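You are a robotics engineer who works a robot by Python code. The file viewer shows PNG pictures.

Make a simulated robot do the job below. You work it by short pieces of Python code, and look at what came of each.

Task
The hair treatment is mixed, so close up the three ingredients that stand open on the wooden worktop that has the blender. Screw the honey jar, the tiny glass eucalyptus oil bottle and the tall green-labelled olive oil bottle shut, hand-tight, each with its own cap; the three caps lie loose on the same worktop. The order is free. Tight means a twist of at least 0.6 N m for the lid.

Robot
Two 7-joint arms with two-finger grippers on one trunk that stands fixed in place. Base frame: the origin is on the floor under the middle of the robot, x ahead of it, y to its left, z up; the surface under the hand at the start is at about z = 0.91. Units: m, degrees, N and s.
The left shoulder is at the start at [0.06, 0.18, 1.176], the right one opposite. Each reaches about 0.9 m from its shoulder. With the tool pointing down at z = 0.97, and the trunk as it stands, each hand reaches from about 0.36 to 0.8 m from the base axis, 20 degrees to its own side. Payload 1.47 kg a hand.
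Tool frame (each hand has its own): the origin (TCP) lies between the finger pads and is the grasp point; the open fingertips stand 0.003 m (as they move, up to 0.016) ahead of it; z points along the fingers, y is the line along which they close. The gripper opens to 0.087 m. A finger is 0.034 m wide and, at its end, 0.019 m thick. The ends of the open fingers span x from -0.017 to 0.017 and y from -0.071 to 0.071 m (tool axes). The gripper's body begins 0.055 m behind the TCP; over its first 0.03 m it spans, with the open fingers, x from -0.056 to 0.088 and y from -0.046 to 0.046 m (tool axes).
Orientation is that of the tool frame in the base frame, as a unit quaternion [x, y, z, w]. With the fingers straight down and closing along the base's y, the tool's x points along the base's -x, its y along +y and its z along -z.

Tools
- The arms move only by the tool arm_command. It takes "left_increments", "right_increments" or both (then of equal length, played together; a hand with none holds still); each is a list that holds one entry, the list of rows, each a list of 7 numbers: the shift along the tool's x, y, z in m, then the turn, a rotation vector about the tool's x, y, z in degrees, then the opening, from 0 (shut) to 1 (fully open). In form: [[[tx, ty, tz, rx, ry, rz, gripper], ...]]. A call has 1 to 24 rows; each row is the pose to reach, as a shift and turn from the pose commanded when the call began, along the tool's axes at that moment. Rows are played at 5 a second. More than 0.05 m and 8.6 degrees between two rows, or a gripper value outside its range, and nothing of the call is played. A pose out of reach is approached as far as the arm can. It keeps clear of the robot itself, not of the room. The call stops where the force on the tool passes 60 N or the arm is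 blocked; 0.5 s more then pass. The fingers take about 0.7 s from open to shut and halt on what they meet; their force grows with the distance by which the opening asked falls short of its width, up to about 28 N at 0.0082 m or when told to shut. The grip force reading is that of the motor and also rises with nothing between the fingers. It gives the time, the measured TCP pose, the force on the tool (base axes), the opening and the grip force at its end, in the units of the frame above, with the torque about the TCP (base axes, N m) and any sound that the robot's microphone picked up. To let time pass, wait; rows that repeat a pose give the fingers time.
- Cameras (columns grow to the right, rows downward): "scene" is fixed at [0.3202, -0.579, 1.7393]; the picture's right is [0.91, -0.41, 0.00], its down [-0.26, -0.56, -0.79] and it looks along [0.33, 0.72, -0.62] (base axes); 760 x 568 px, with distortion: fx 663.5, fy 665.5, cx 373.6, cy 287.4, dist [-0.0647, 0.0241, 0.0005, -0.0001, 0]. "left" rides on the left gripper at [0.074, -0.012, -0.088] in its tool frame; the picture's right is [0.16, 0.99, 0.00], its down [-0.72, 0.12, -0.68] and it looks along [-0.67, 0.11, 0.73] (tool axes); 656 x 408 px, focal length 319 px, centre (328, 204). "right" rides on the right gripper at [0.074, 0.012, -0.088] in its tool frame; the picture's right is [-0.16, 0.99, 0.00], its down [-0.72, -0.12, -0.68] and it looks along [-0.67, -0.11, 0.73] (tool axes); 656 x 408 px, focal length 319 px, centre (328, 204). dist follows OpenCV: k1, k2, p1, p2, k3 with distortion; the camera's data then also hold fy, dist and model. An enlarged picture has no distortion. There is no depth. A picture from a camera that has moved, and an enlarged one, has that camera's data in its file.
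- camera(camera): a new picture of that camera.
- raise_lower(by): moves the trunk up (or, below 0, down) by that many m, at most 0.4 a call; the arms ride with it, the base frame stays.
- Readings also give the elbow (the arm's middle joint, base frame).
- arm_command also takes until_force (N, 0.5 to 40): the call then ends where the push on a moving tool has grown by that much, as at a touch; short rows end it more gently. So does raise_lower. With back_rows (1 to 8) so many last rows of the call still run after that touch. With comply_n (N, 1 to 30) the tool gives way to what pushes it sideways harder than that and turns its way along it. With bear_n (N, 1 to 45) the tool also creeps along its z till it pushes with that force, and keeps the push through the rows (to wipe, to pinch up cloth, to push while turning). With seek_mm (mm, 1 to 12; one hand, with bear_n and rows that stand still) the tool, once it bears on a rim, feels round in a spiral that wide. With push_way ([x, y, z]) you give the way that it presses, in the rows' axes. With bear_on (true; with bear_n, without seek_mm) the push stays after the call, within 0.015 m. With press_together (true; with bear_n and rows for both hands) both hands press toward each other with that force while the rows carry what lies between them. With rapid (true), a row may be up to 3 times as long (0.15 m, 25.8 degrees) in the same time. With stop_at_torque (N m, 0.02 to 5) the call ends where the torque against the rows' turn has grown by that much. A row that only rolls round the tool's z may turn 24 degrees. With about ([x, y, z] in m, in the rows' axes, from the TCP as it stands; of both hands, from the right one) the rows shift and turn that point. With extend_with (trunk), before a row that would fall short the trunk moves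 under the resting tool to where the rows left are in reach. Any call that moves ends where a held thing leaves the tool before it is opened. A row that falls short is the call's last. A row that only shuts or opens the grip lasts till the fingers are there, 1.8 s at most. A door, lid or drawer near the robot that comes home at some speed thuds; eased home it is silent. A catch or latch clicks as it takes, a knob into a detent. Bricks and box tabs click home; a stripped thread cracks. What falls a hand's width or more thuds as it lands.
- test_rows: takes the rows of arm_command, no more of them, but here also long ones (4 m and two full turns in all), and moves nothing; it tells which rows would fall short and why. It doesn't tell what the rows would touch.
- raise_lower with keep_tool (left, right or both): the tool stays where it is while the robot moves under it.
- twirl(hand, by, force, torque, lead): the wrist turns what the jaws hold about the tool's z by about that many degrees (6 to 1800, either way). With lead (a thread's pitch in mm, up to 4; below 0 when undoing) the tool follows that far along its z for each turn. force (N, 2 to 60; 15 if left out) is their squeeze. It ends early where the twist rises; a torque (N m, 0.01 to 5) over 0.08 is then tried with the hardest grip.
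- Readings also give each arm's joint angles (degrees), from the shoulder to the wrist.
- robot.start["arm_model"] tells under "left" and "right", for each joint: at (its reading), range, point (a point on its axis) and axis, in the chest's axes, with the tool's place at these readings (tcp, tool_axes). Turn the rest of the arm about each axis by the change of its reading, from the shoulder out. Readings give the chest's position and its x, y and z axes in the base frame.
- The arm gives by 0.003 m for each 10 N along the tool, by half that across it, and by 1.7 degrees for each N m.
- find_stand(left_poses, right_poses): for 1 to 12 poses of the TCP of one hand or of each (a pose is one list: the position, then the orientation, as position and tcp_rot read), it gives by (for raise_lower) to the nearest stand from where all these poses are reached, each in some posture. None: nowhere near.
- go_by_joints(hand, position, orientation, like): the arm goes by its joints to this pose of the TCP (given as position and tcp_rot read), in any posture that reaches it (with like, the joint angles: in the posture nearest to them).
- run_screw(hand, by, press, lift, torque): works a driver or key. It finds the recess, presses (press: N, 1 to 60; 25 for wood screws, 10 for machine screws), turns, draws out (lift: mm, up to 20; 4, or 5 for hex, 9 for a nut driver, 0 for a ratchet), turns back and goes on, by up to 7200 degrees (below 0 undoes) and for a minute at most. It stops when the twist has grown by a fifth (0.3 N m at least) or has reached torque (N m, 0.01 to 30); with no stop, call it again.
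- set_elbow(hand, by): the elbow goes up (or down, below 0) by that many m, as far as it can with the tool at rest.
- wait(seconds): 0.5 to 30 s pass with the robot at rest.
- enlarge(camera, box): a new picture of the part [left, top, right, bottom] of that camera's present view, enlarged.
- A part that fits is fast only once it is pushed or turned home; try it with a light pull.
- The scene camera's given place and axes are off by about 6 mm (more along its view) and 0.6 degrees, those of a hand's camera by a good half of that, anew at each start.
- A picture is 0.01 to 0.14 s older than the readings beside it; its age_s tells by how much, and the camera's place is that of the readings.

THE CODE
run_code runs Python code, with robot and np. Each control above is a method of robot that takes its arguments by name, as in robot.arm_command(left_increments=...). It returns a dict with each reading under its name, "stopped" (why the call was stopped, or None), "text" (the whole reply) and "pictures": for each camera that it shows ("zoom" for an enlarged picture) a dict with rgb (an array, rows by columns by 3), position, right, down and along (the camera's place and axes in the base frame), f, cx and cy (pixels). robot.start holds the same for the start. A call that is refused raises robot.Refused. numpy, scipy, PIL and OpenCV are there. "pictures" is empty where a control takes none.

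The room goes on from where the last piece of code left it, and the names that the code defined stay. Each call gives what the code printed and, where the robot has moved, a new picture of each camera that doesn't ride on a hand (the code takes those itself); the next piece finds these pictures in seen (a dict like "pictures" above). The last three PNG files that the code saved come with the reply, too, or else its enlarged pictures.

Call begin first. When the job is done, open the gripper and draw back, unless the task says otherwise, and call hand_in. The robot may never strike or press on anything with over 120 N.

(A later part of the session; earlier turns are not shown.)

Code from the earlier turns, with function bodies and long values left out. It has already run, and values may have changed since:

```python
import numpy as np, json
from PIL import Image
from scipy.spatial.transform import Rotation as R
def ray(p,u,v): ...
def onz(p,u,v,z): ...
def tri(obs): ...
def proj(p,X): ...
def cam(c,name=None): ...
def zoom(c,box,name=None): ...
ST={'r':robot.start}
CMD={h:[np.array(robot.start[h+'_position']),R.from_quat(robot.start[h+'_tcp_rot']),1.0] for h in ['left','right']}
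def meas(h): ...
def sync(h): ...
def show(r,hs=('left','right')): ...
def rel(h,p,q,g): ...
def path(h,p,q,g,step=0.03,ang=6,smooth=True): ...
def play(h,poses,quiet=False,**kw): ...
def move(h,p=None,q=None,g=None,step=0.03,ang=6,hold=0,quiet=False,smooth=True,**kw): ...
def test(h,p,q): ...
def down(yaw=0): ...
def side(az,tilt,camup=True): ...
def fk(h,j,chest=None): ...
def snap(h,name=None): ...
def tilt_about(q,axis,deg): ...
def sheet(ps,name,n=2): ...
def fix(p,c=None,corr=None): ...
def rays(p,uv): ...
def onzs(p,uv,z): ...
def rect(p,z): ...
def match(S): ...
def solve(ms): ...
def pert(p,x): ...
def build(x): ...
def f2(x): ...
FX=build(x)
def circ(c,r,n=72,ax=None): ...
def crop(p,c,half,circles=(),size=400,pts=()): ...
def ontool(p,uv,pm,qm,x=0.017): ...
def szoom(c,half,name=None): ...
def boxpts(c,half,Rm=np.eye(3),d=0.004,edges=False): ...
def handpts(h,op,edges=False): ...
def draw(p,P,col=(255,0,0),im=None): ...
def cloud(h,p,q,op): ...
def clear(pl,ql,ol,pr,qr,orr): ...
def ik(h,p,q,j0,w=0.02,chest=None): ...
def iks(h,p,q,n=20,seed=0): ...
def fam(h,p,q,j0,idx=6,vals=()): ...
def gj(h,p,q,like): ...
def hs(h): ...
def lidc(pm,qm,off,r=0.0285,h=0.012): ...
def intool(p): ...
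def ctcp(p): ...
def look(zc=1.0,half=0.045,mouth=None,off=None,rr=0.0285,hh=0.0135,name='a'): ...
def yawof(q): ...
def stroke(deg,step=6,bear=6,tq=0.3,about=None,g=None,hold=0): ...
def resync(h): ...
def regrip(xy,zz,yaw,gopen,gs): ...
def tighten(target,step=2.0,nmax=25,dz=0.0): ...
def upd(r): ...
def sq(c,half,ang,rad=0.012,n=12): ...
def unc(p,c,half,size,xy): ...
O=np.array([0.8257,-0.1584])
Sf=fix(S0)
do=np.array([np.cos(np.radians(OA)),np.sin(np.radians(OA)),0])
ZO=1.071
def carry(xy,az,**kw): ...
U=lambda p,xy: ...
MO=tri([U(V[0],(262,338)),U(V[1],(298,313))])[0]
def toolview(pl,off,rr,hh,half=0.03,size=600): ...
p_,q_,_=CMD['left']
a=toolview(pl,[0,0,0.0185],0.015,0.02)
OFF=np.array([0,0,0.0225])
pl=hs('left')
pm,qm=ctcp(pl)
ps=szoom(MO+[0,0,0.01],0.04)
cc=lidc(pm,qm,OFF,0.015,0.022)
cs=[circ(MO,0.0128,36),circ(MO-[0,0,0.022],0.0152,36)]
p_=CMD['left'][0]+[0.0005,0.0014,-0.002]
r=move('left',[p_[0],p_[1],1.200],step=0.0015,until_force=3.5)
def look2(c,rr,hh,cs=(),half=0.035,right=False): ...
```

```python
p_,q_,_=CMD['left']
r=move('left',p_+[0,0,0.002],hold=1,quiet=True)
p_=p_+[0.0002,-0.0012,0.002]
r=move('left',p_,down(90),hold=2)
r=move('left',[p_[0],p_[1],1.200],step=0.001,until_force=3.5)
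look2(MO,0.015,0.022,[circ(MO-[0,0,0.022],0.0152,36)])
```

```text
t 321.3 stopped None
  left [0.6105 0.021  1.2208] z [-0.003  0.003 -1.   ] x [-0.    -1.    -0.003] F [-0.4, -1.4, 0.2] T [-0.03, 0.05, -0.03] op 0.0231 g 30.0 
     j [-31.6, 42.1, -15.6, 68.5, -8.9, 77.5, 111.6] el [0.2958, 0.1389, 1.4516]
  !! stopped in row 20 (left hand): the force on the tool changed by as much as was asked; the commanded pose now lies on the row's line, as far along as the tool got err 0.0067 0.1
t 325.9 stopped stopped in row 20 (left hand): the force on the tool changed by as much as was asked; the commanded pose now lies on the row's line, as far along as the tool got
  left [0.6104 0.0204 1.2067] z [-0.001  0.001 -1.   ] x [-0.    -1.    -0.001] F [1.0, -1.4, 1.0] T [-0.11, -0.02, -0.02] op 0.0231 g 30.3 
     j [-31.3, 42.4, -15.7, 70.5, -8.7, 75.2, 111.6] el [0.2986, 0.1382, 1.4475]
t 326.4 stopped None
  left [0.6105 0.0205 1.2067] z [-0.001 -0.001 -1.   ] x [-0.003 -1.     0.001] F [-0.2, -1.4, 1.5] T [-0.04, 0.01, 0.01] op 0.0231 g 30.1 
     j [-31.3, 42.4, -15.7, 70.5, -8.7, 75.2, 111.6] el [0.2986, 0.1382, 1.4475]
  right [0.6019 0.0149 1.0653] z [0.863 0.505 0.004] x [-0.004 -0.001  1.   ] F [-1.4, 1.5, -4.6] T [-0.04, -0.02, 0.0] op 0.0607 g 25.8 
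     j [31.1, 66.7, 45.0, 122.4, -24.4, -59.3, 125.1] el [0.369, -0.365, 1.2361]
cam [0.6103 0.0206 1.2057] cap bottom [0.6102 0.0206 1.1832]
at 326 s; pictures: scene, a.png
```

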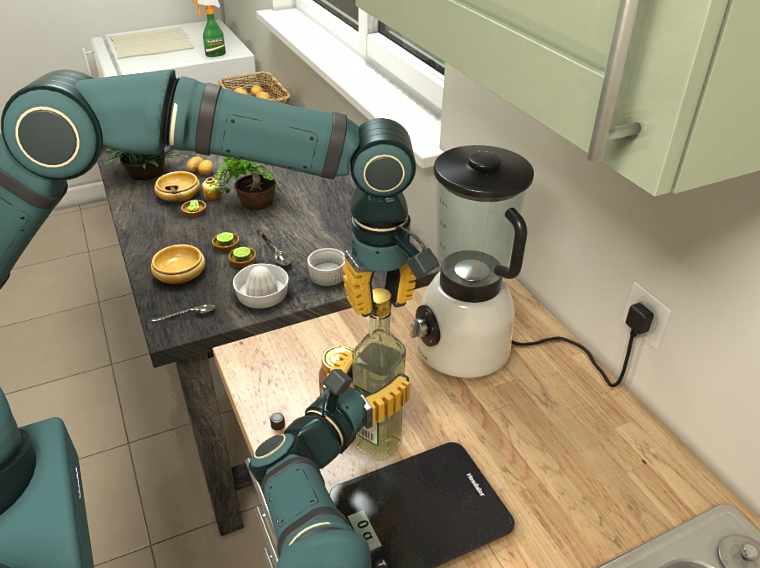

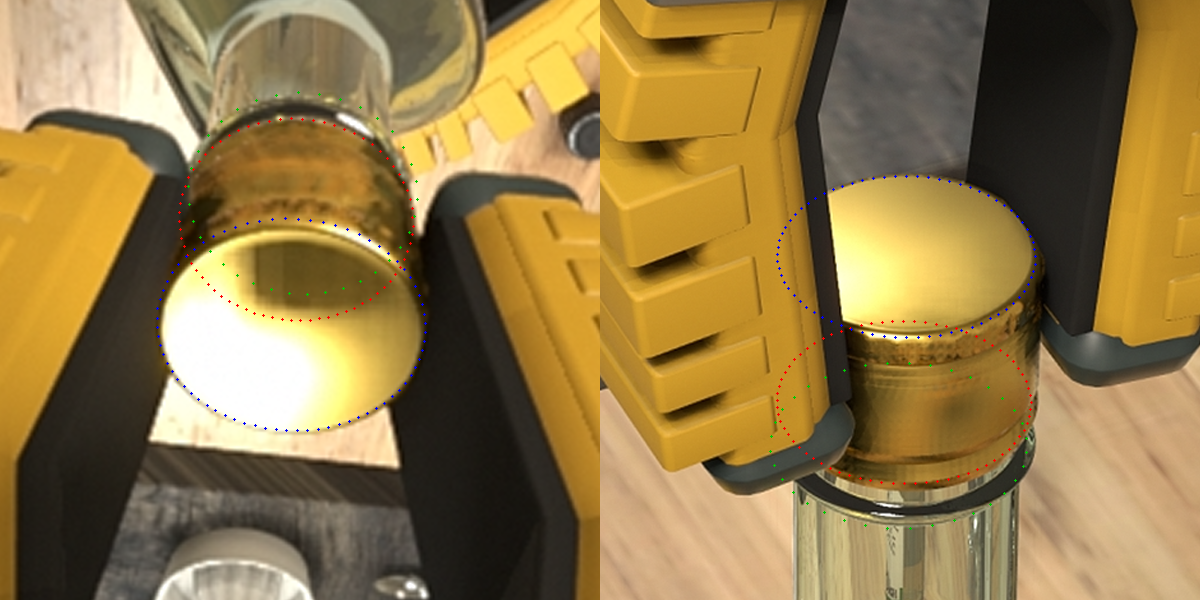

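```python
for k in range(2):
    r=stroke(120,step=5,bear=5,tq=0.2)
    if r['stopped']: break
look2(MO,0.015,0.022,[circ(MO-[0,0,0.022],0.0152,36)])
```

```text
turned 119.9 yaw -30.0
t 331.7 stopped None
  left [0.6098 0.0195 1.2043] z [ 0.005  0.003 -1.   ] x [-0.866  0.5   -0.003] F [0.8, -1.2, 5.4] T [-0.09, -0.2, 0.07] op 0.0231 g 30.0 
     j [-17.6, 41.7, 8.5, 71.0, -24.7, 77.5, 1.9] el [0.3179, 0.1809, 1.4356]
  right [0.6017 0.0148 1.0653] z [0.866 0.5   0.003] x [-0.003 -0.001  1.   ] F [-0.5, 1.5, -6.3] T [-0.02, -0.04, -0.05] op 0.0607 g 26.6 
     j [31.1, 66.8, 45.0, 122.5, -24.3, -59.5, 125.1] el [0.369, -0.365, 1.2361]
["left joints allow a turn about the tool's z of: [190.0, -220.0]"]
turned 120.1 yaw -150.1
t 337.0 stopped None
  left [0.6088 0.0201 1.2023] z [ 0.001  0.002 -1.   ] x [0.867 0.499 0.002] F [1.8, -1.0, 4.7] T [-0.15, -0.03, 0.01] op 0.0231 g 29.8 
     j [-5.3, 44.8, 30.5, 71.0, -38.7, 82.4, -110.1] el [0.3333, 0.217, 1.4121]
  right [0.6017 0.0147 1.0653] z [0.864 0.504 0.004] x [-0.004 -0.002  1.   ] F [-0.9, -0.3, -5.7] T [-0.05, -0.04, -0.04] op 0.0607 g 26.3 
     j [31.2, 66.8, 45.0, 122.5, -24.4, -59.4, 125.1] el [0.369, -0.365, 1.2361]
["left joints allow a turn about the tool's z of: [70.0, -340.0]"]
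t 337.5 stopped None
  left [0.6089 0.0201 1.2023] z [ 0.001  0.002 -1.   ] x [0.867 0.499 0.002] F [1.5, -1.5, 4.9] T [-0.13, -0.04, 0.04] op 0.0231 g 29.7 
     j [-5.3, 44.8, 30.5, 70.9, -38.7, 82.5, -110.1] el [0.3333, 0.217, 1.4121]
  right [0.6018 0.0147 1.0653] z [0.865 0.501 0.006] x [-0.005 -0.003  1.   ] F [-0.5, 1.2, -6.5] T [-0.03, -0.05, -0.04] op 0.0607 g 25.5 
     j [31.1, 66.8, 45.0, 122.5, -24.4, -59.4, 125.1] el [0.369, -0.365, 1.2361]
cam [0.6099 0.0212 1.2035] cap bottom [0.6099 0.0212 1.181 ]
at 337 s; pictures: scene, a.png
```

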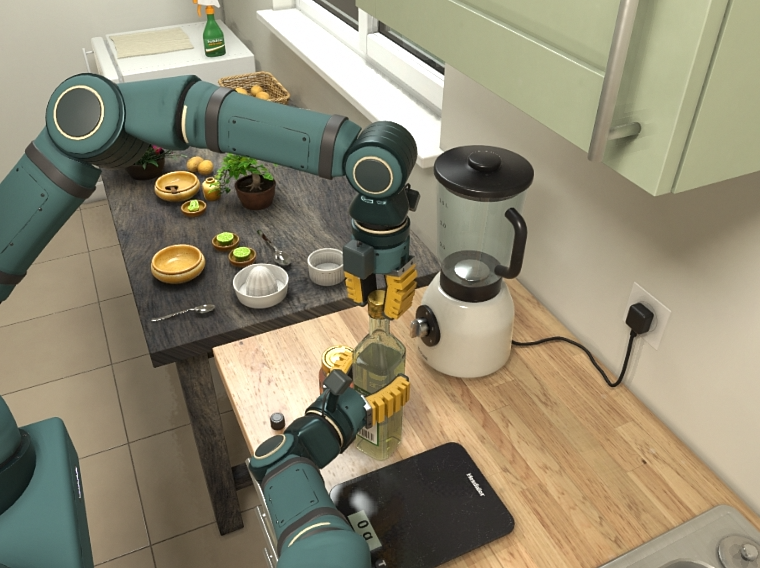

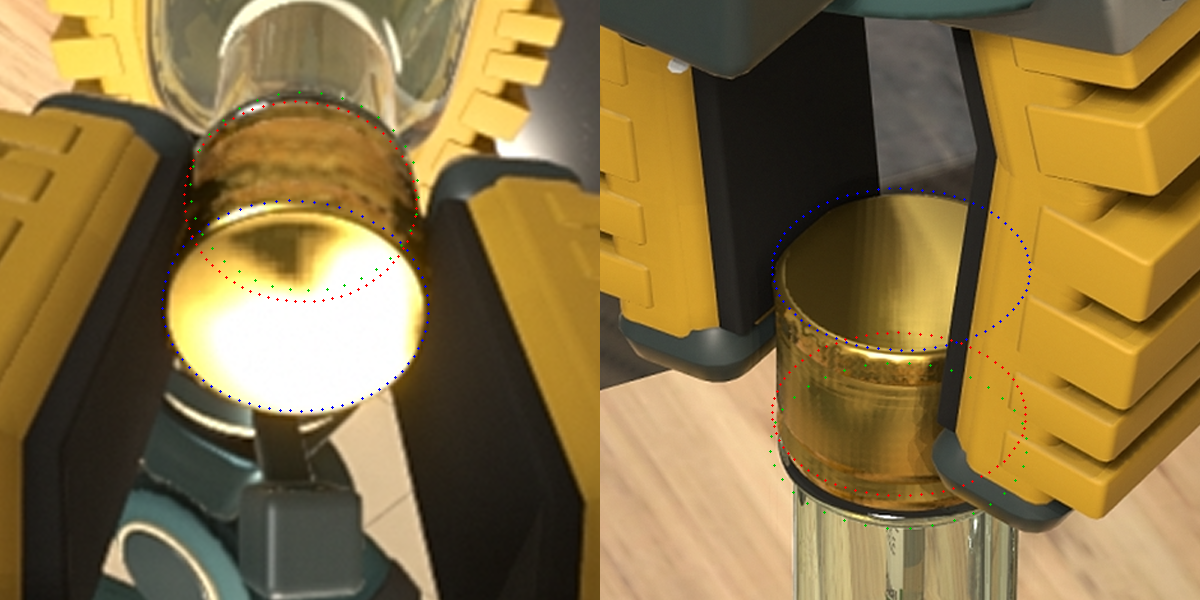

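```python
MO2=np.array([0.6098,0.0203])
def regrip(xy,zz,yaw,gopen,gs):
    p_,q_,_=CMD['left']
    play('left',[(p_,q_,gopen)]*3,quiet=True)
    resync('left')
    tgt=np.array([xy[0],xy[1],zz]);y0=yawof(CMD['left'][1])
    n=int(np.ceil(abs(yaw-y0)/14))
    play('left',[(tgt,down(y0+(yaw-y0)*(i+1)/n),gopen) for i in range(0)],quiet=True) if False else None
    for y in np.linspace(y0,yaw,int(np.ceil(abs(yaw-y0)/150))+1)[1:]:
        move('left',tgt,down(y),g=gopen,ang=8,quiet=True)
    move('left',tgt,down(yaw),g=gopen,hold=1,quiet=True)
    return play('left',[(tgt,down(yaw),g) for g in gs])
r=regrip(MO2,1.2005,60,0.47,(0.38,0.3,0.2,0.1,0.1))
for k in range(2):
    r=stroke(96,step=4,bear=5,tq=0.15)
    if r['stopped']: break
OFF=np.array([0,0,0.021])
look2(MO,0.015,0.022,[circ(MO-[0,0,0.022],0.0152,36)])
```

```text
t 348.6 stopped None
  left [0.61   0.019  1.2014] z [ 0.001 -0.002 -1.   ] x [-0.5   -0.866  0.001] F [0.1, 0.3, 2.8] T [0.04, 0.06, -0.01] op 0.023 g 29.8 
     j [-29.0, 42.1, -11.8, 71.0, -11.3, 74.6, 83.3] el [0.2992, 0.143, 1.4477]
turned 9.8 yaw 50.2
t 349.9 stopped stopped in row 4 (left hand): the torque grew by the amount asked; the commanded pose is now the measured one
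  left [0.6102 0.0192 1.2013] z [ 0.002  0.001 -1.   ] x [-0.641 -0.768 -0.002] F [-0.3, 0.5, 0.1] T [-0.01, 0.06, -0.12] op 0.0225 g 30.4 
     j [-27.9, 42.0, -9.8, 70.9, -12.7, 75.0, 74.5] el [0.3005, 0.1518, 1.4498]
  right [0.6012 0.0146 1.0653] z [0.862 0.506 0.002] x [-0.001 -0.002  1.   ] F [0.3, 0.4, -5.2] T [-0.02, 0.01, 0.15] op 0.0607 g 26.1 
     j [31.2, 66.8, 45.0, 122.4, -24.4, -59.2, 125.2] el [0.369, -0.365, 1.2361]
["left joints allow a turn about the tool's z of: [270.0, -140.0]", 'stopped in row 4 (left hand): the torque grew by the amount asked; the commanded pose is now the measured one']
t 350.4 stopped None
  left [0.6102 0.0191 1.2013] z [-0.001  0.002 -1.   ] x [-0.641 -0.768 -0.001] F [0.5, 0.6, 0.1] T [0.02, 0.05, -0.2] op 0.0225 g 29.6 
     j [-27.9, 42.0, -9.8, 70.9, -12.7, 75.0, 74.5] el [0.3005, 0.1518, 1.4498]
  right [0.6012 0.0146 1.0653] z [0.863 0.505 0.002] x [-0.001 -0.003  1.   ] F [-0.9, -0.3, -5.2] T [0.04, 0.01, 0.15] op 0.0607 g 26.0 
     j [31.2, 66.8, 45.0, 122.4, -24.4, -59.2, 125.2] el [0.369, -0.365, 1.2361]
cam [0.6101 0.0204 1.2018] cap bottom [0.6101 0.0204 1.1808]
at 350 s; pictures: scene, a.png
```

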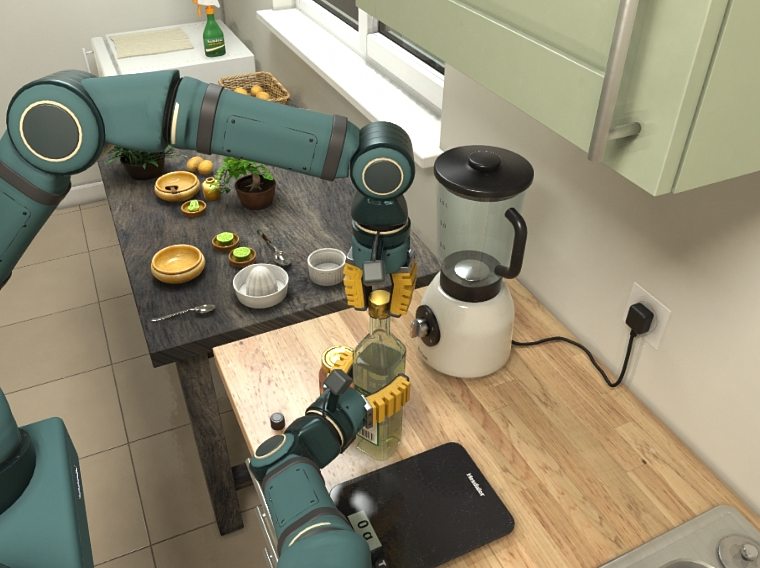

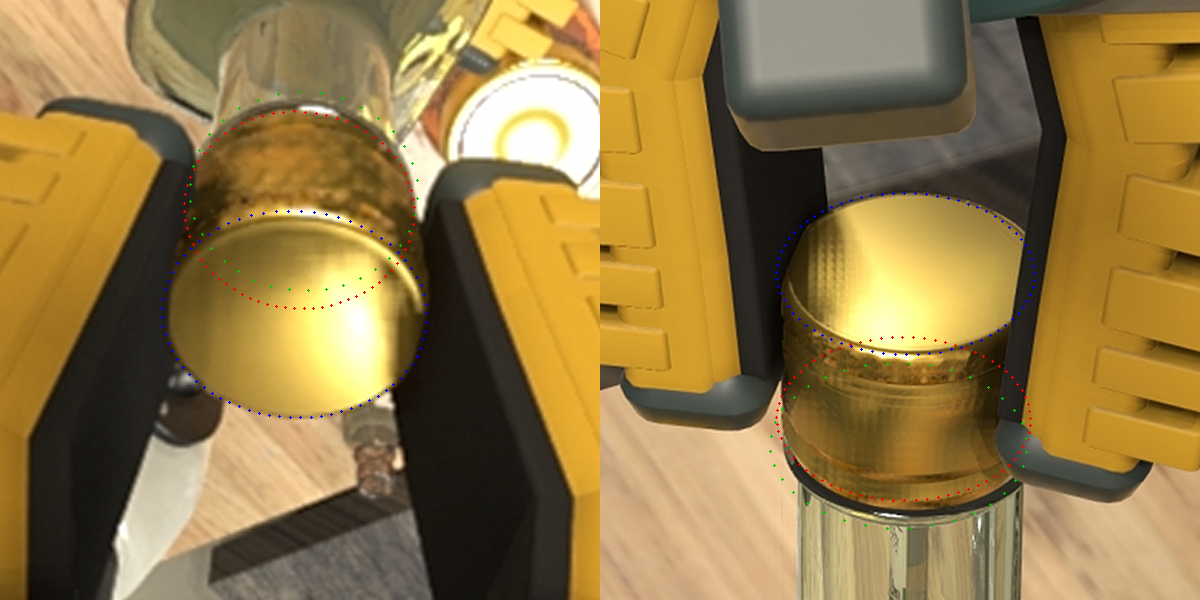

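```python
ps0=szoom(MO,0.03)
r=tighten(0.68,step=2,nmax=14,dz=0.00005)
ps1=szoom(MO,0.03);sheet([ps0,ps1],'a')
```

```text
0 yaw 48.9 Tl [0.03, 0.04, 0.19] Tr [0.03, 0.0, -0.16] F [-0.3, -0.5, 0.1] op 0.0225 0.0607  []
1 yaw 46.8 Tl [0.04, 0.02, 0.18] Tr [-0.01, 0.01, -0.22] F [-0.9, 0.6, 1.1] op 0.0225 0.0607  []
2 yaw 44.9 Tl [0.01, -0.05, 0.3] Tr [-0.02, -0.01, -0.28] F [0.7, -0.8, 0.3] op 0.0225 0.0607  []
3 yaw 42.9 Tl [0.0, 0.02, 0.3] Tr [-0.03, 0.01, -0.28] F [0.6, -0.9, -0.8] op 0.0225 0.0607  []
4 yaw 41.1 Tl [0.0, -0.01, 0.31] Tr [0.04, 0.05, -0.31] F [0.4, -0.5, 0.0] op 0.0225 0.0607  []
5 yaw 39.0 Tl [-0.01, -0.03, 0.32] Tr [0.01, -0.04, -0.39] F [0.4, -0.9, 2.6] op 0.0228 0.0607  []
6 yaw 37.2 Tl [0.03, -0.01, 0.35] Tr [0.01, -0.03, -0.38] F [-1.1, -0.5, 1.8] op 0.0228 0.0607  []
7 yaw 35.2 Tl [-0.04, 0.02, 0.39] Tr [0.01, -0.01, -0.42] F [-1.1, -0.3, 2.9] op 0.0228 0.0607  []
8 yaw 33.4 Tl [0.01, 0.0, 0.47] Tr [-0.03, -0.03, -0.43] F [0.3, -1.6, 4.0] op 0.0228 0.0607  []
9 yaw 31.2 Tl [0.03, -0.02, 0.5] Tr [0.06, -0.07, -0.46] F [0.3, 0.5, 2.4] op 0.0228 0.0607  []
10 yaw 29.2 Tl [0.0, 0.04, 0.55] Tr [0.06, -0.01, -0.48] F [-0.1, 0.2, 2.9] op 0.0228 0.0607  []
11 yaw 27.3 Tl [0.02, 0.05, 0.57] Tr [0.05, -0.01, -0.52] F [0.5, -0.6, 2.3] op 0.0228 0.0607  []
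12 yaw 25.5 Tl [-0.02, 0.03, 0.51] Tr [-0.02, -0.02, -0.53] F [0.9, -0.8, 2.7] op 0.0228 0.0607  []
13 yaw 23.2 Tl [-0.02, 0.04, 0.62] Tr [-0.01, 0.02, -0.57] F [-0.9, -1.2, 2.0] op 0.0223 0.0607  []
at 360 s; pictures: scene, a.png
```

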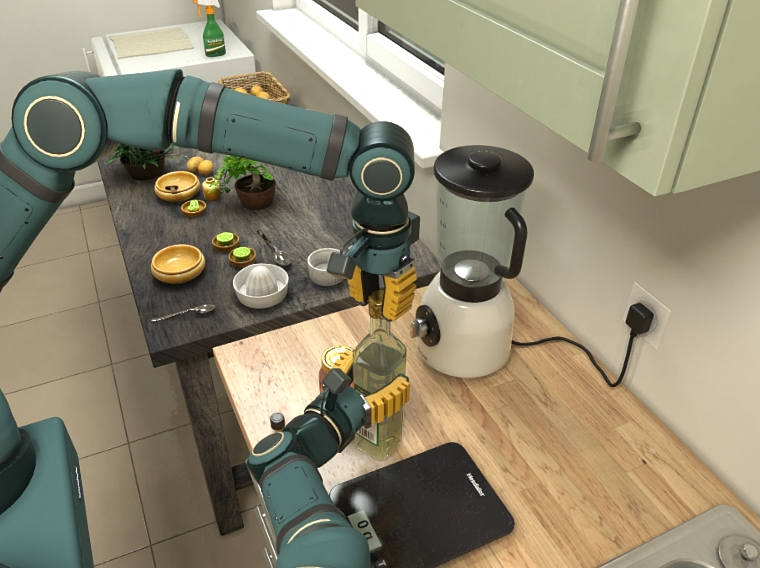

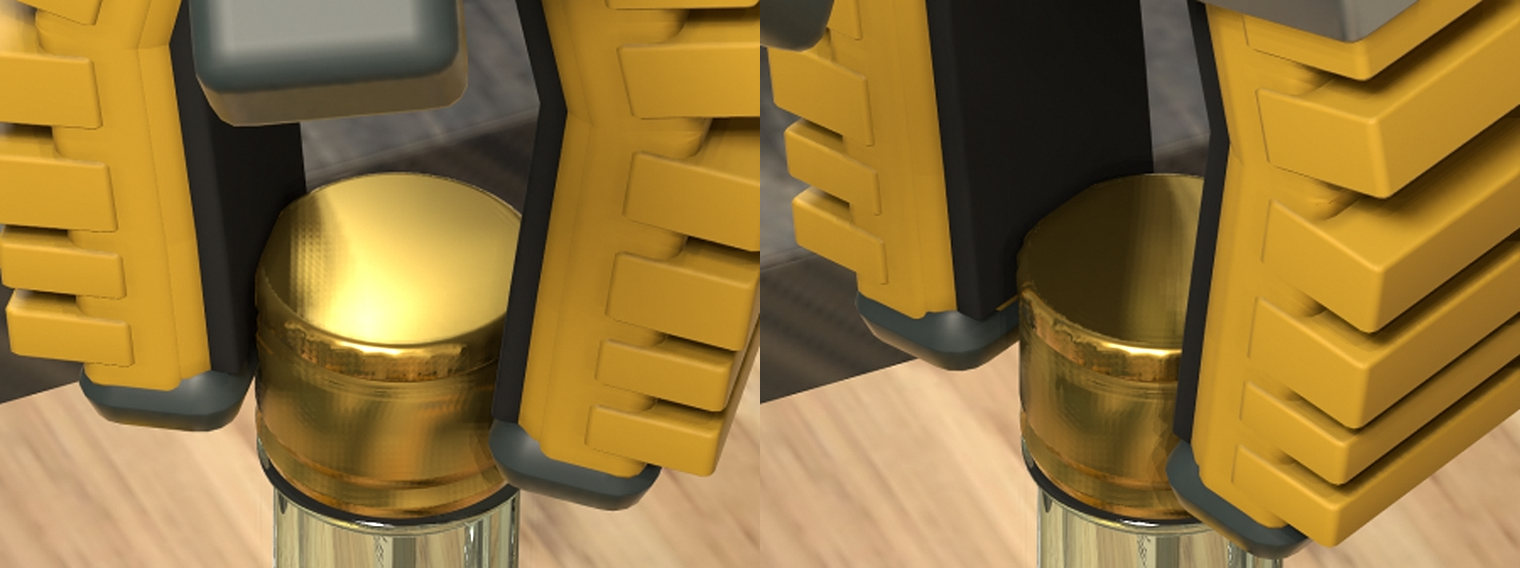

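```python
def tighten2(target,step=2.0,nmax=10,dz=0.00003):
    hist=[]
    for k in range(nmax):
        r=upd(robot.arm_command(left_increments=[[[0,0,dz,0,0,step,CMD['left'][2]]]*4]))
        CMD['left'][1]=CMD['left'][1]*R.from_rotvec([0,0,np.radians(step)]);CMD['left'][0]=CMD['left'][0]+[0,0,-dz]
        r2=upd(robot.wait(seconds=0.5))
        t=np.mean([r['left_torque'][2],-r['right_torque'][2],r2['left_torque'][2],-r2['right_torque'][2]]);hist.append(t)
        print(k,'yaw',round(yawof(meas('left')[1]),1),'T',round(t,3),r['left_torque'][2],r2['left_torque'][2],r['right_torque'][2],r2['right_torque'][2],'F',r['left_wrist_force'],'op',r['left_opening'],r['right_opening'],r['stopped'] or '')
        if t>=target or r['stopped']: break
    return hist
h_=tighten2(0.69,nmax=7)
```

```text
0 yaw 21.7 T 0.732 0.73 0.75 -0.72 -0.73 F [-0.2, -0.3, 2.8] op 0.0228 0.0607
at 362 s; pictures: scene
```

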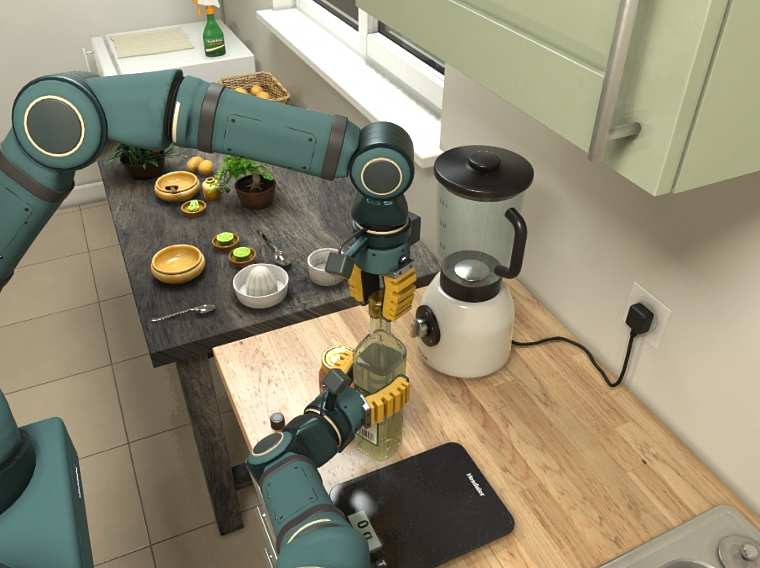

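```python
p_,q_,_=CMD['left']
play('left',[(p_,q_,g) for g in (0.2,0.26,0.32,0.40,0.47,0.47)],quiet=True)
move('left',p_+[0,0,0.045],step=0.01,quiet=True);resync('left')
ps=szoom(MO,0.035,'a')
move('left',[0.55,0.2,1.25],down(-30),quiet=True)
move('left',[0.52,0.28,1.12],down(-90),quiet=True)
show(ST['r'])
pr=hs('right');Image.fromarray(pr['rgb']).save('b.png')
```

```text
t 371.7 stopped None
  left [0.5204 0.2816 1.1197] z [ 0.001  0.001 -1.   ] x [-0.003  1.     0.001] F [-0.1, 0.6, 0.8] T [0.02, 0.0, -0.01] op 0.0425 g 3.9 
     j [11.2, 21.0, 6.7, 104.2, -27.4, 56.2, -79.1] el [0.2248, 0.3185, 1.4719]
  right [0.6013 0.0146 1.0653] z [0.866 0.5   0.   ] x [-0.  0.  1.] F [-0.5, -1.2, -5.3] T [0.0, -0.03, 0.02] op 0.0607 g 25.9 
     j [31.1, 66.8, 45.0, 122.4, -24.1, -59.5, 125.0] el [0.3694, -0.366, 1.2313]
at 372 s; pictures: scene, a.png, b.png
```

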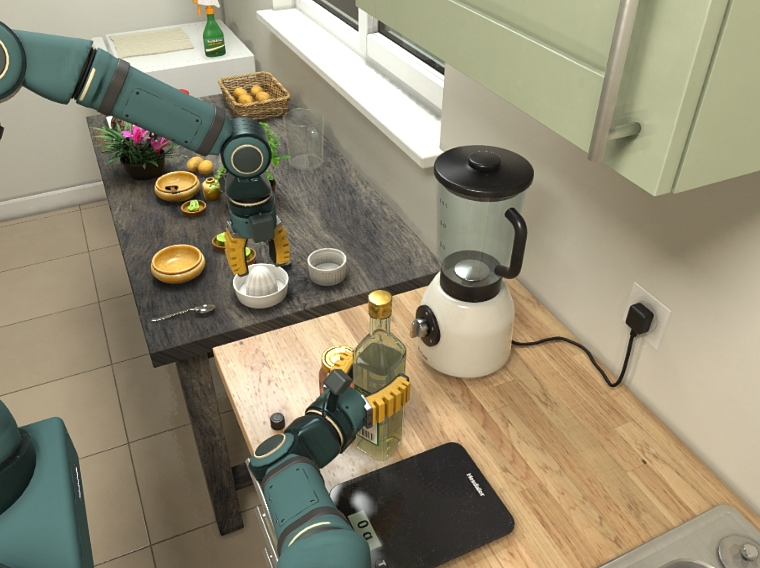

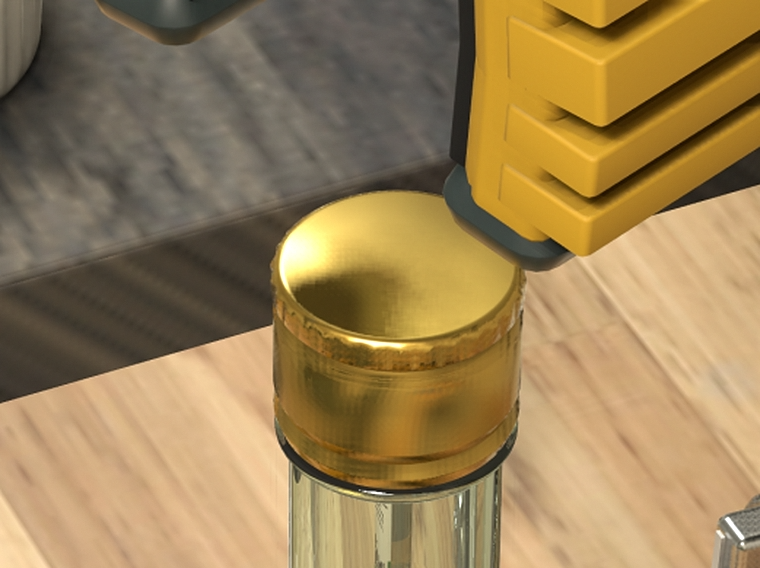

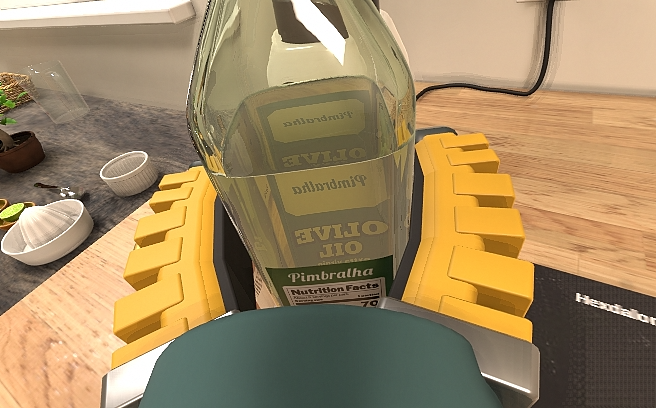

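```python
resync('right');print(CMD['right'][0])
q=side(30,0);r=move('right',np.array([0.612,0.022,ZO])-0.012*q.as_matrix()[:,2],q,step=0.0015,hold=2)
carry((0.735,0.028),14);carry((0.785,-0.003),12);carry((0.79,-0.09),12);carry(O,12)
r=move('right',CMD['right'][0]-[0,0,0.004],step=0.001,hold=2,quiet=True)
for k in range(7):
    r=move('right',CMD['right'][0]-[0,0,0.001],hold=2,quiet=True);print(r['right_position'],r['right_wrist_force'],r['right_torque'])
    if r['right_wrist_force'][2]>-1.5: break
```

```text
[0.6026 0.015  1.0651]
t 374.6 stopped None
  right [0.6009 0.0157 1.0701] z [0.866 0.5   0.   ] x [-0.  0.  1.] F [-0.2, 0.7, -8.0] T [-0.03, 0.07, -0.03] op 0.0607 g 25.5 
     j [31.0, 66.1, 45.5, 122.9, -23.1, -59.5, 124.8] el [0.3685, -0.3684, 1.2382]
t 379.0 stopped None
  right [0.7247 0.0255 1.0715] z [ 0.97   0.244 -0.005] x [0.004 0.003 1.   ] F [-0.1, 0.6, -7.5] T [-0.05, 0.05, -0.04] op 0.0607 g 26.1 
     j [19.6, 72.8, 45.3, 98.9, -9.6, -60.6, 120.5] el [0.4031, -0.2942, 1.2198]
t 381.7 stopped None
  right [ 0.7747 -0.0056  1.0706] z [0.978 0.207 0.002] x [-0.001 -0.002  1.   ] F [0.6, 0.5, -6.8] T [-0.03, 0.07, 0.0] op 0.0607 g 25.8 
     j [20.0, 74.2, 45.3, 89.2, -10.9, -53.9, 122.1] el [0.4045, -0.2949, 1.2116]
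t 385.1 stopped None
  right [ 0.7778 -0.0926  1.0694] z [ 0.977  0.211 -0.   ] x [0. 0. 1.] F [0.1, -0.4, -8.0] T [0.01, 0.06, -0.01] op 0.0607 g 26.1 
     j [29.5, 70.6, 45.5, 91.5, -18.2, -48.1, 127.5] el [0.378, -0.3529, 1.2168]
t 388.4 stopped None
  right [ 0.8144 -0.1602  1.0688] z [0.979 0.205 0.   ] x [0. 0. 1.] F [-0.1, 0.1, -7.7] T [-0.02, 0.07, 0.03] op 0.0607 g 26.4 
     j [34.1, 71.6, 47.6, 82.5, -26.2, -37.3, 133.4] el [0.3689, -0.374, 1.2031]
[0.8136, -0.161, 1.0655] [-0.2, -0.8, -6.1] [-0.02, 0.03, -0.06]
[0.8133, -0.161, 1.0654] [0.0, -0.2, -4.7] [-0.07, 0.05, -0.02]
[0.8132, -0.1606, 1.0655] [0.8, -1.1, -1.6] [-0.07, 0.01, 0.02]
[0.8134, -0.1608, 1.0654] [0.7, -1.0, 1.8] [-0.02, 0.05, 0.0]
at 393 s; pictures: scene
```

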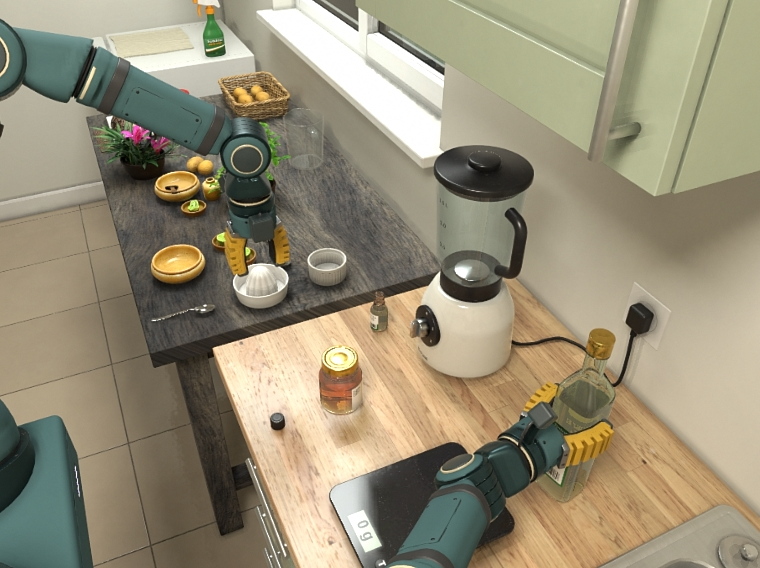

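```python
p_,q_,_=CMD['right'];p_=p_+[0,0,0.0005]
play('right',[(p_,q_,g) for g in (0.58,0.63,0.67,0.71,0.75,0.80,0.87,0.95,1,1)],quiet=True)
move('right',p_-0.08*do+[0,0,0.003],step=0.012,quiet=True)
resync('right')
r=move('right',[0.60,-0.14,1.10],side(25,0))
ps=szoom([*O,1.05],0.17,'b')
print('front edge',[onz(FX[i],u,v,0.911) for i,u,v in [(5,1149-656,900-816),(5,1151-656,980-816),(7,450,90),(7,470,150),(6,440,1275-1224),(6,380,1358-1224),(11,300,871-816)]])
print('left edge',[onz(FX[i],u,v,0.911) for i,u,v in [(0,430,100),(0,380,230),(3,1149-656,500-408)]])
j=np.array(ST['r']['right_joint angles'])
for xy,az,t in [((0.47,0.03),10,5),((0.47,0.03),25,5),((0.47,0.03),40,5),((0.47,-0.0),25,5)]:
    print(xy,az);fam('right',np.array([*xy,0.942]),side(az,t),j,6,(150,130,110))
```

```text
t 401.9 stopped None
  right [ 0.5989 -0.1421  1.1008] z [ 0.904  0.426 -0.006] x [0.005 0.003 1.   ] F [-0.6, 0.2, 0.5] T [0.03, 0.01, 0.0] op 0.0872 g 0.1 
     j [54.4, 55.1, 52.4, 128.1, -32.4, -48.0, 133.1] el [0.2639, -0.4671, 1.2742]
front edge [array([0.4278, 0.1926, 0.911 ]), array([0.4286, 0.293 , 0.911 ]), array([0.4277, 0.1183, 0.911 ]), array([0.4249, 0.2183, 0.911 ]), array([0.4459, 0.0521, 0.911 ]), array([0.4439, 0.1474, 0.911 ]), array([ 0.4565, -0.0323,  0.911 ])]
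left edge [array([0.603, 0.346, 0.911]), array([0.8409, 0.3475, 0.911 ]), array([0.5604, 0.3418, 0.911 ])]
(0.47, 0.03) 10
[  -7.   78.   12.  131.    3. -111.  150.] 0.0 [ 0.42 -0.15  1.23]
[  10.   84.   24.  131.  -11. -110.  130.] 0.0 [ 0.42 -0.23  1.17]
[  27.   93.   35.  131.  -24. -104.  110.] 0.0 [ 0.39 -0.3   1.08]
(0.47, 0.03) 25
[  -5.   74.    5.  133.  -15. -102.  150.] 0.0 [ 0.42 -0.17  1.25]
[ 15.  78.  20. 133. -25. -95. 130.] 0.0 [ 0.41 -0.27  1.19]
[ 34.  88.  34. 133. -33. -84. 110.] 0.0 [ 0.37 -0.35  1.1 ]
(0.47, 0.03) 40
[  0.  70.   1. 132. -34. -90. 150.] 0.0 [ 0.41 -0.21  1.26]
[ 24.  75.  22. 132. -41. -74. 130.] 0.0 [ 0.39 -0.33  1.19]
[ 44.  86.  37. 132. -41. -58. 110.] 0.0 [ 0.34 -0.4   1.09]
(0.47, -0.0) 25
[  -1.   72.    3.  135.  -19. -102.  150.] 0.0 [ 0.42 -0.2   1.25]
[ 20.  76.  19. 135. -29. -93. 130.] 0.0 [ 0.4  -0.3   1.19]
[ 40.  86.  33. 135. -36. -80. 110.] 0.0 [ 0.35 -0.38  1.1 ]
at 402 s; pictures: scene, b.png
```

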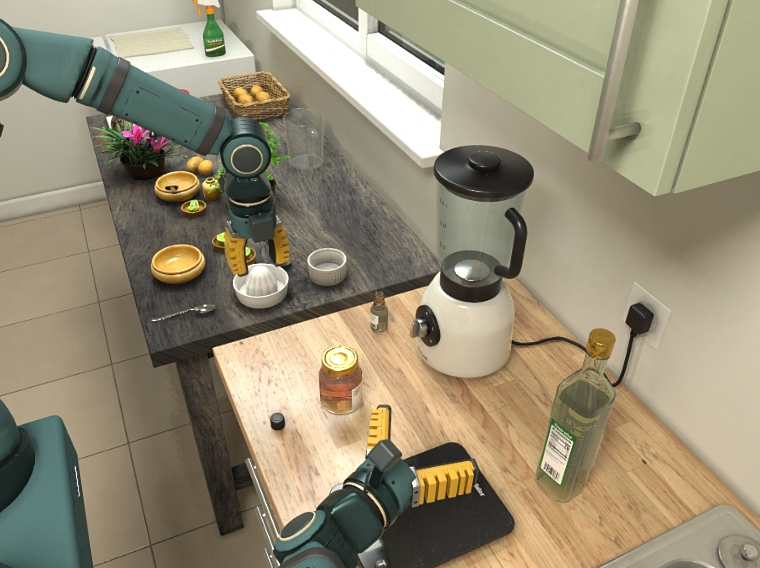

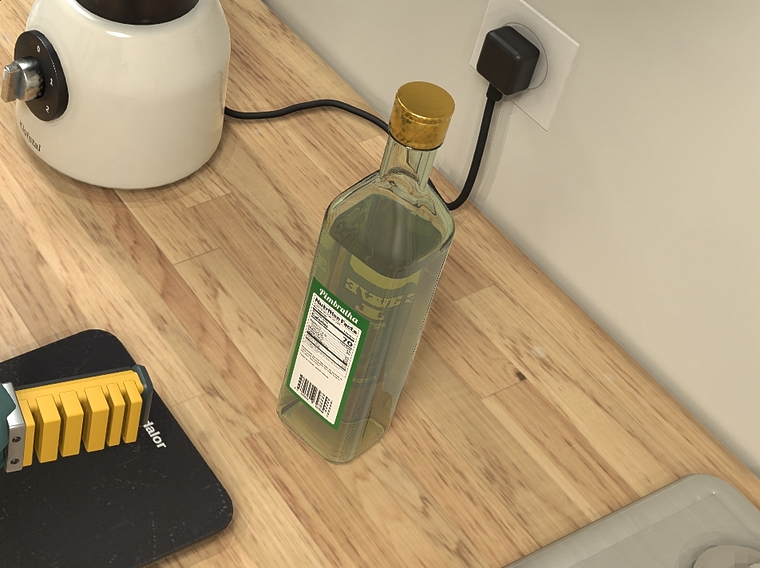

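```python
o,d=ray(Sf,249,460);print('handle end',[o+d*(x-o[0])/d[0] for x in (0.39,0.40,0.41,0.42)])
j=np.array(ST['r']['right_joint angles'])
for xy,az,t in [((0.464,0.23),30,5),((0.464,0.23),40,5),((0.464,0.20),35,5)]:
    q=side(az,t);pr_=np.array([*xy,0.943])-0.004*q.as_matrix()[:,2]
    print(xy,az);fam('right',pr_,q,j,6,(150,130,110))
    c=cloud('right',pr_,q,0.031);k=c[:,0]>0.425;k2=c[:,2]<0.914
    print('lowest over top',c[k,2].min(),'max x below top',c[k2,0].max(),'lowest',c[:,2].min())
    print([(y,int(1000*clear([*xy,0.992],down(y),0.035,pr_,q,0.031))) for y in range(30,-220,-20)])
```

```text
handle end [array([ 0.39  , -0.1187,  1.154 ]), array([ 0.4   , -0.0515,  1.0686]), array([0.41  , 0.0157, 0.9833]), array([0.42  , 0.0829, 0.8979])]
(0.464, 0.23) 30
[-28.  82.  13. 113.   6. -92. 150.] 0.0 [ 0.38 -0.02  1.25]
[-10.  89.  29. 113.  -7. -92. 130.] 0.0 [ 0.42 -0.09  1.18]
[  5. 100.  42. 113. -18. -87. 110.] 0.0 [ 0.41 -0.16  1.09]
lowest over top 0.9251958563219245 max x below top 0.41513185425587434 lowest 0.8934883103846936
[(30, 13), (10, 13), (-10, 15), (-30, 15), (-50, 15), (-70, 15), (-90, 15), (-110, 15), (-130, 16), (-150, 16), (-170, 16), (-190, 15), (-210, 15)]
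(0.464, 0.23) 40
[-24.  80.  12. 115.  -7. -86. 150.] 0.0 [ 0.39 -0.04  1.25]
[ -6.  87.  27. 115. -16. -82. 130.] 0.0 [ 0.42 -0.12  1.19]
[ 10.  98.  41. 115. -24. -75. 110.] 0.0 [ 0.42 -0.19  1.09]
lowest over top 0.9156199192551675 max x below top 0.4236894217243178 lowest 0.8934883103846936
[(30, 14), (10, 15), (-10, 15), (-30, 15), (-50, 15), (-70, 15), (-90, 15), (-110, 15), (-130, 16), (-150, 16), (-170, 15), (-190, 15), (-210, 15)]
(0.464, 0.2) 35
[-23.  80.  12. 119.  -4. -91. 150.] 0.0 [ 0.39 -0.05  1.25]
[ -5.  86.  27. 118. -14. -88. 130.] 0.0 [ 0.42 -0.13  1.19]
[ 12.  97.  40. 118. -23. -81. 110.] 0.0 [ 0.41 -0.2   1.09]
lowest over top 0.9216358470470499 max x below top 0.4192403138710567 lowest 0.8934883103846936
[(30, 14), (10, 16), (-10, 15), (-30, 15), (-50, 15), (-70, 15), (-90, 15), (-110, 15), (-130, 16), (-150, 16), (-170, 16), (-190, 15), (-210, 15)]
at 402 s; pictures: none, as the robot has not moved
```

```python
E=np.array([0.7262,0.2650])
move('left',[0.66,0.27,1.08],down(-20),g=0.55,quiet=True)
V=[]
for yaw in (-10,-90):
    r=move('left',[*E,1.045],down(yaw),quiet=True,hold=1,step=0.02);V.append(resync('left'))
show(r,('left',));print(ctcp(V[1])[0])
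V.append(szoom([*E,0.96],0.06))
cs=[circ([*E,0.991],0.009,36),circ([*E,0.955],0.0155,36),circ([*E,0.973],0.0112,36),circ([*E,0.914],0.0155,36)]
sheet([crop(p,[*E,0.97],0.045,cs,size=600) for p in V],'a',3)
```

```text
t 410.9 stopped None
  left [0.7265 0.2663 1.0454] z [ 0.003 -0.003 -1.   ] x [-0.006  1.    -0.003] F [0.6, -0.6, 0.6] T [0.0, -0.02, 0.01] op 0.0489 g 3.6 
     j [7.3, 60.7, 5.7, 46.0, -26.0, 73.2, -86.8] el [0.3923, 0.267, 1.3006]
[0.7266 0.2664 1.0462]
at 411 s; pictures: scene, a.png
```

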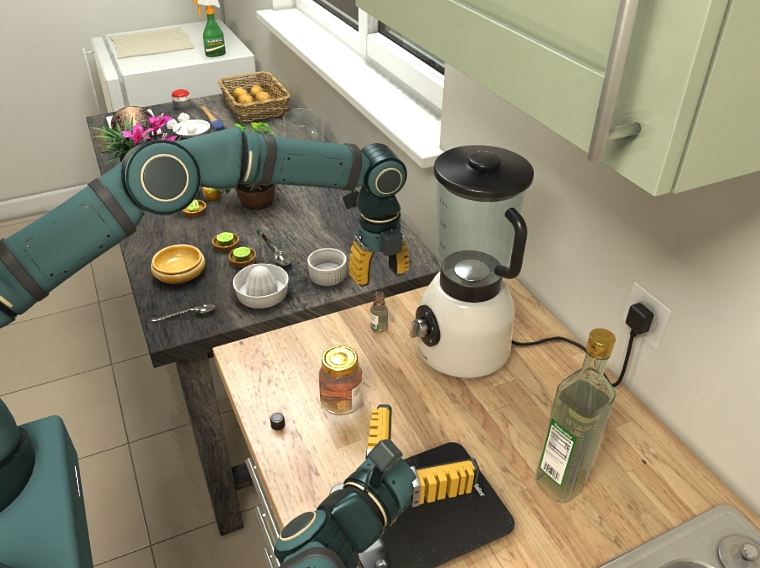

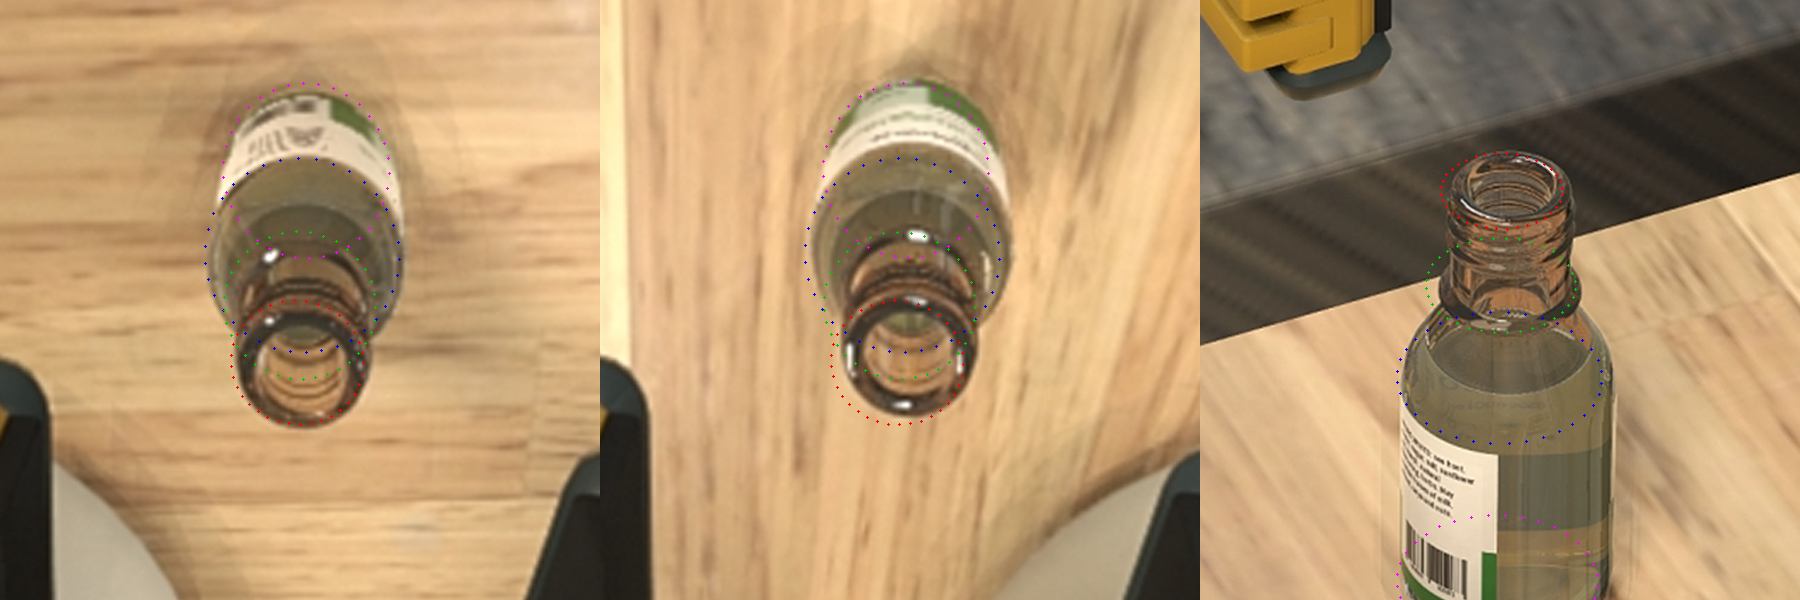

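```python
E=np.array([0.7274,0.2660])
tgt=np.array([*E,0.956])
r=move('left',tgt,down(-90),step=0.008,until_force=3,hold=1)
pl=hs('left');a=crop(intool(pl),[0,0,-0.005],0.045,[circ([0,0,-0.035],0.009,36),circ([0,0,0.0],0.0155,36)],size=600)
if not r['stopped']:
    r=play('left',[(tgt,down(-90),g) for g in (0.48,0.43,0.39,0.35,0.31,0.27,0.2,0.2,0.2)])
    r=move('left',tgt+[0,0,0.0045],step=0.0015,hold=2)
pl=hs('left');b=crop(intool(pl),[0,0,-0.005],0.045,[circ([0,0,-0.035],0.009,36),circ([0,0,0.0],0.0155,36)],size=600)
sheet([a,b,crop(szoom([*E,0.95],0.06),[*E,0.95],0.055,size=600)],'a',3)
```

```text
t 415.5 stopped None
  left [0.7262 0.265  0.956 ] z [-0.004  0.001 -1.   ] x [-0.003  1.     0.001] F [-0.6, -0.1, -0.4] T [-0.01, -0.01, -0.03] op 0.0489 g 3.8 
     j [9.5, 67.7, 4.7, 46.3, -26.8, 65.8, -86.6] el [0.4066, 0.2669, 1.2568]
t 418.8 stopped None
  left [0.726  0.2653 0.9565] z [ 0.001  0.001 -1.   ] x [-0.001  1.     0.001] F [-0.1, 0.0, 3.3] T [0.01, -0.01, 0.01] op 0.0244 g 18.4 
     j [9.5, 67.5, 4.7, 46.6, -26.9, 65.5, -86.4] el [0.4031, 0.2695, 1.2556]
t 420.2 stopped None
  left [0.7259 0.2661 0.9593] z [-0.001  0.001 -1.   ] x [-0.001  1.     0.001] F [0.5, -0.6, 0.0] T [0.02, -0.01, 0.03] op 0.0242 g 17.8 
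     j [9.4, 67.2, 4.7, 46.8, -26.9, 65.7, -86.4] el [0.4077, 0.2687, 1.2605]
at 421 s; pictures: scene, a.png
```

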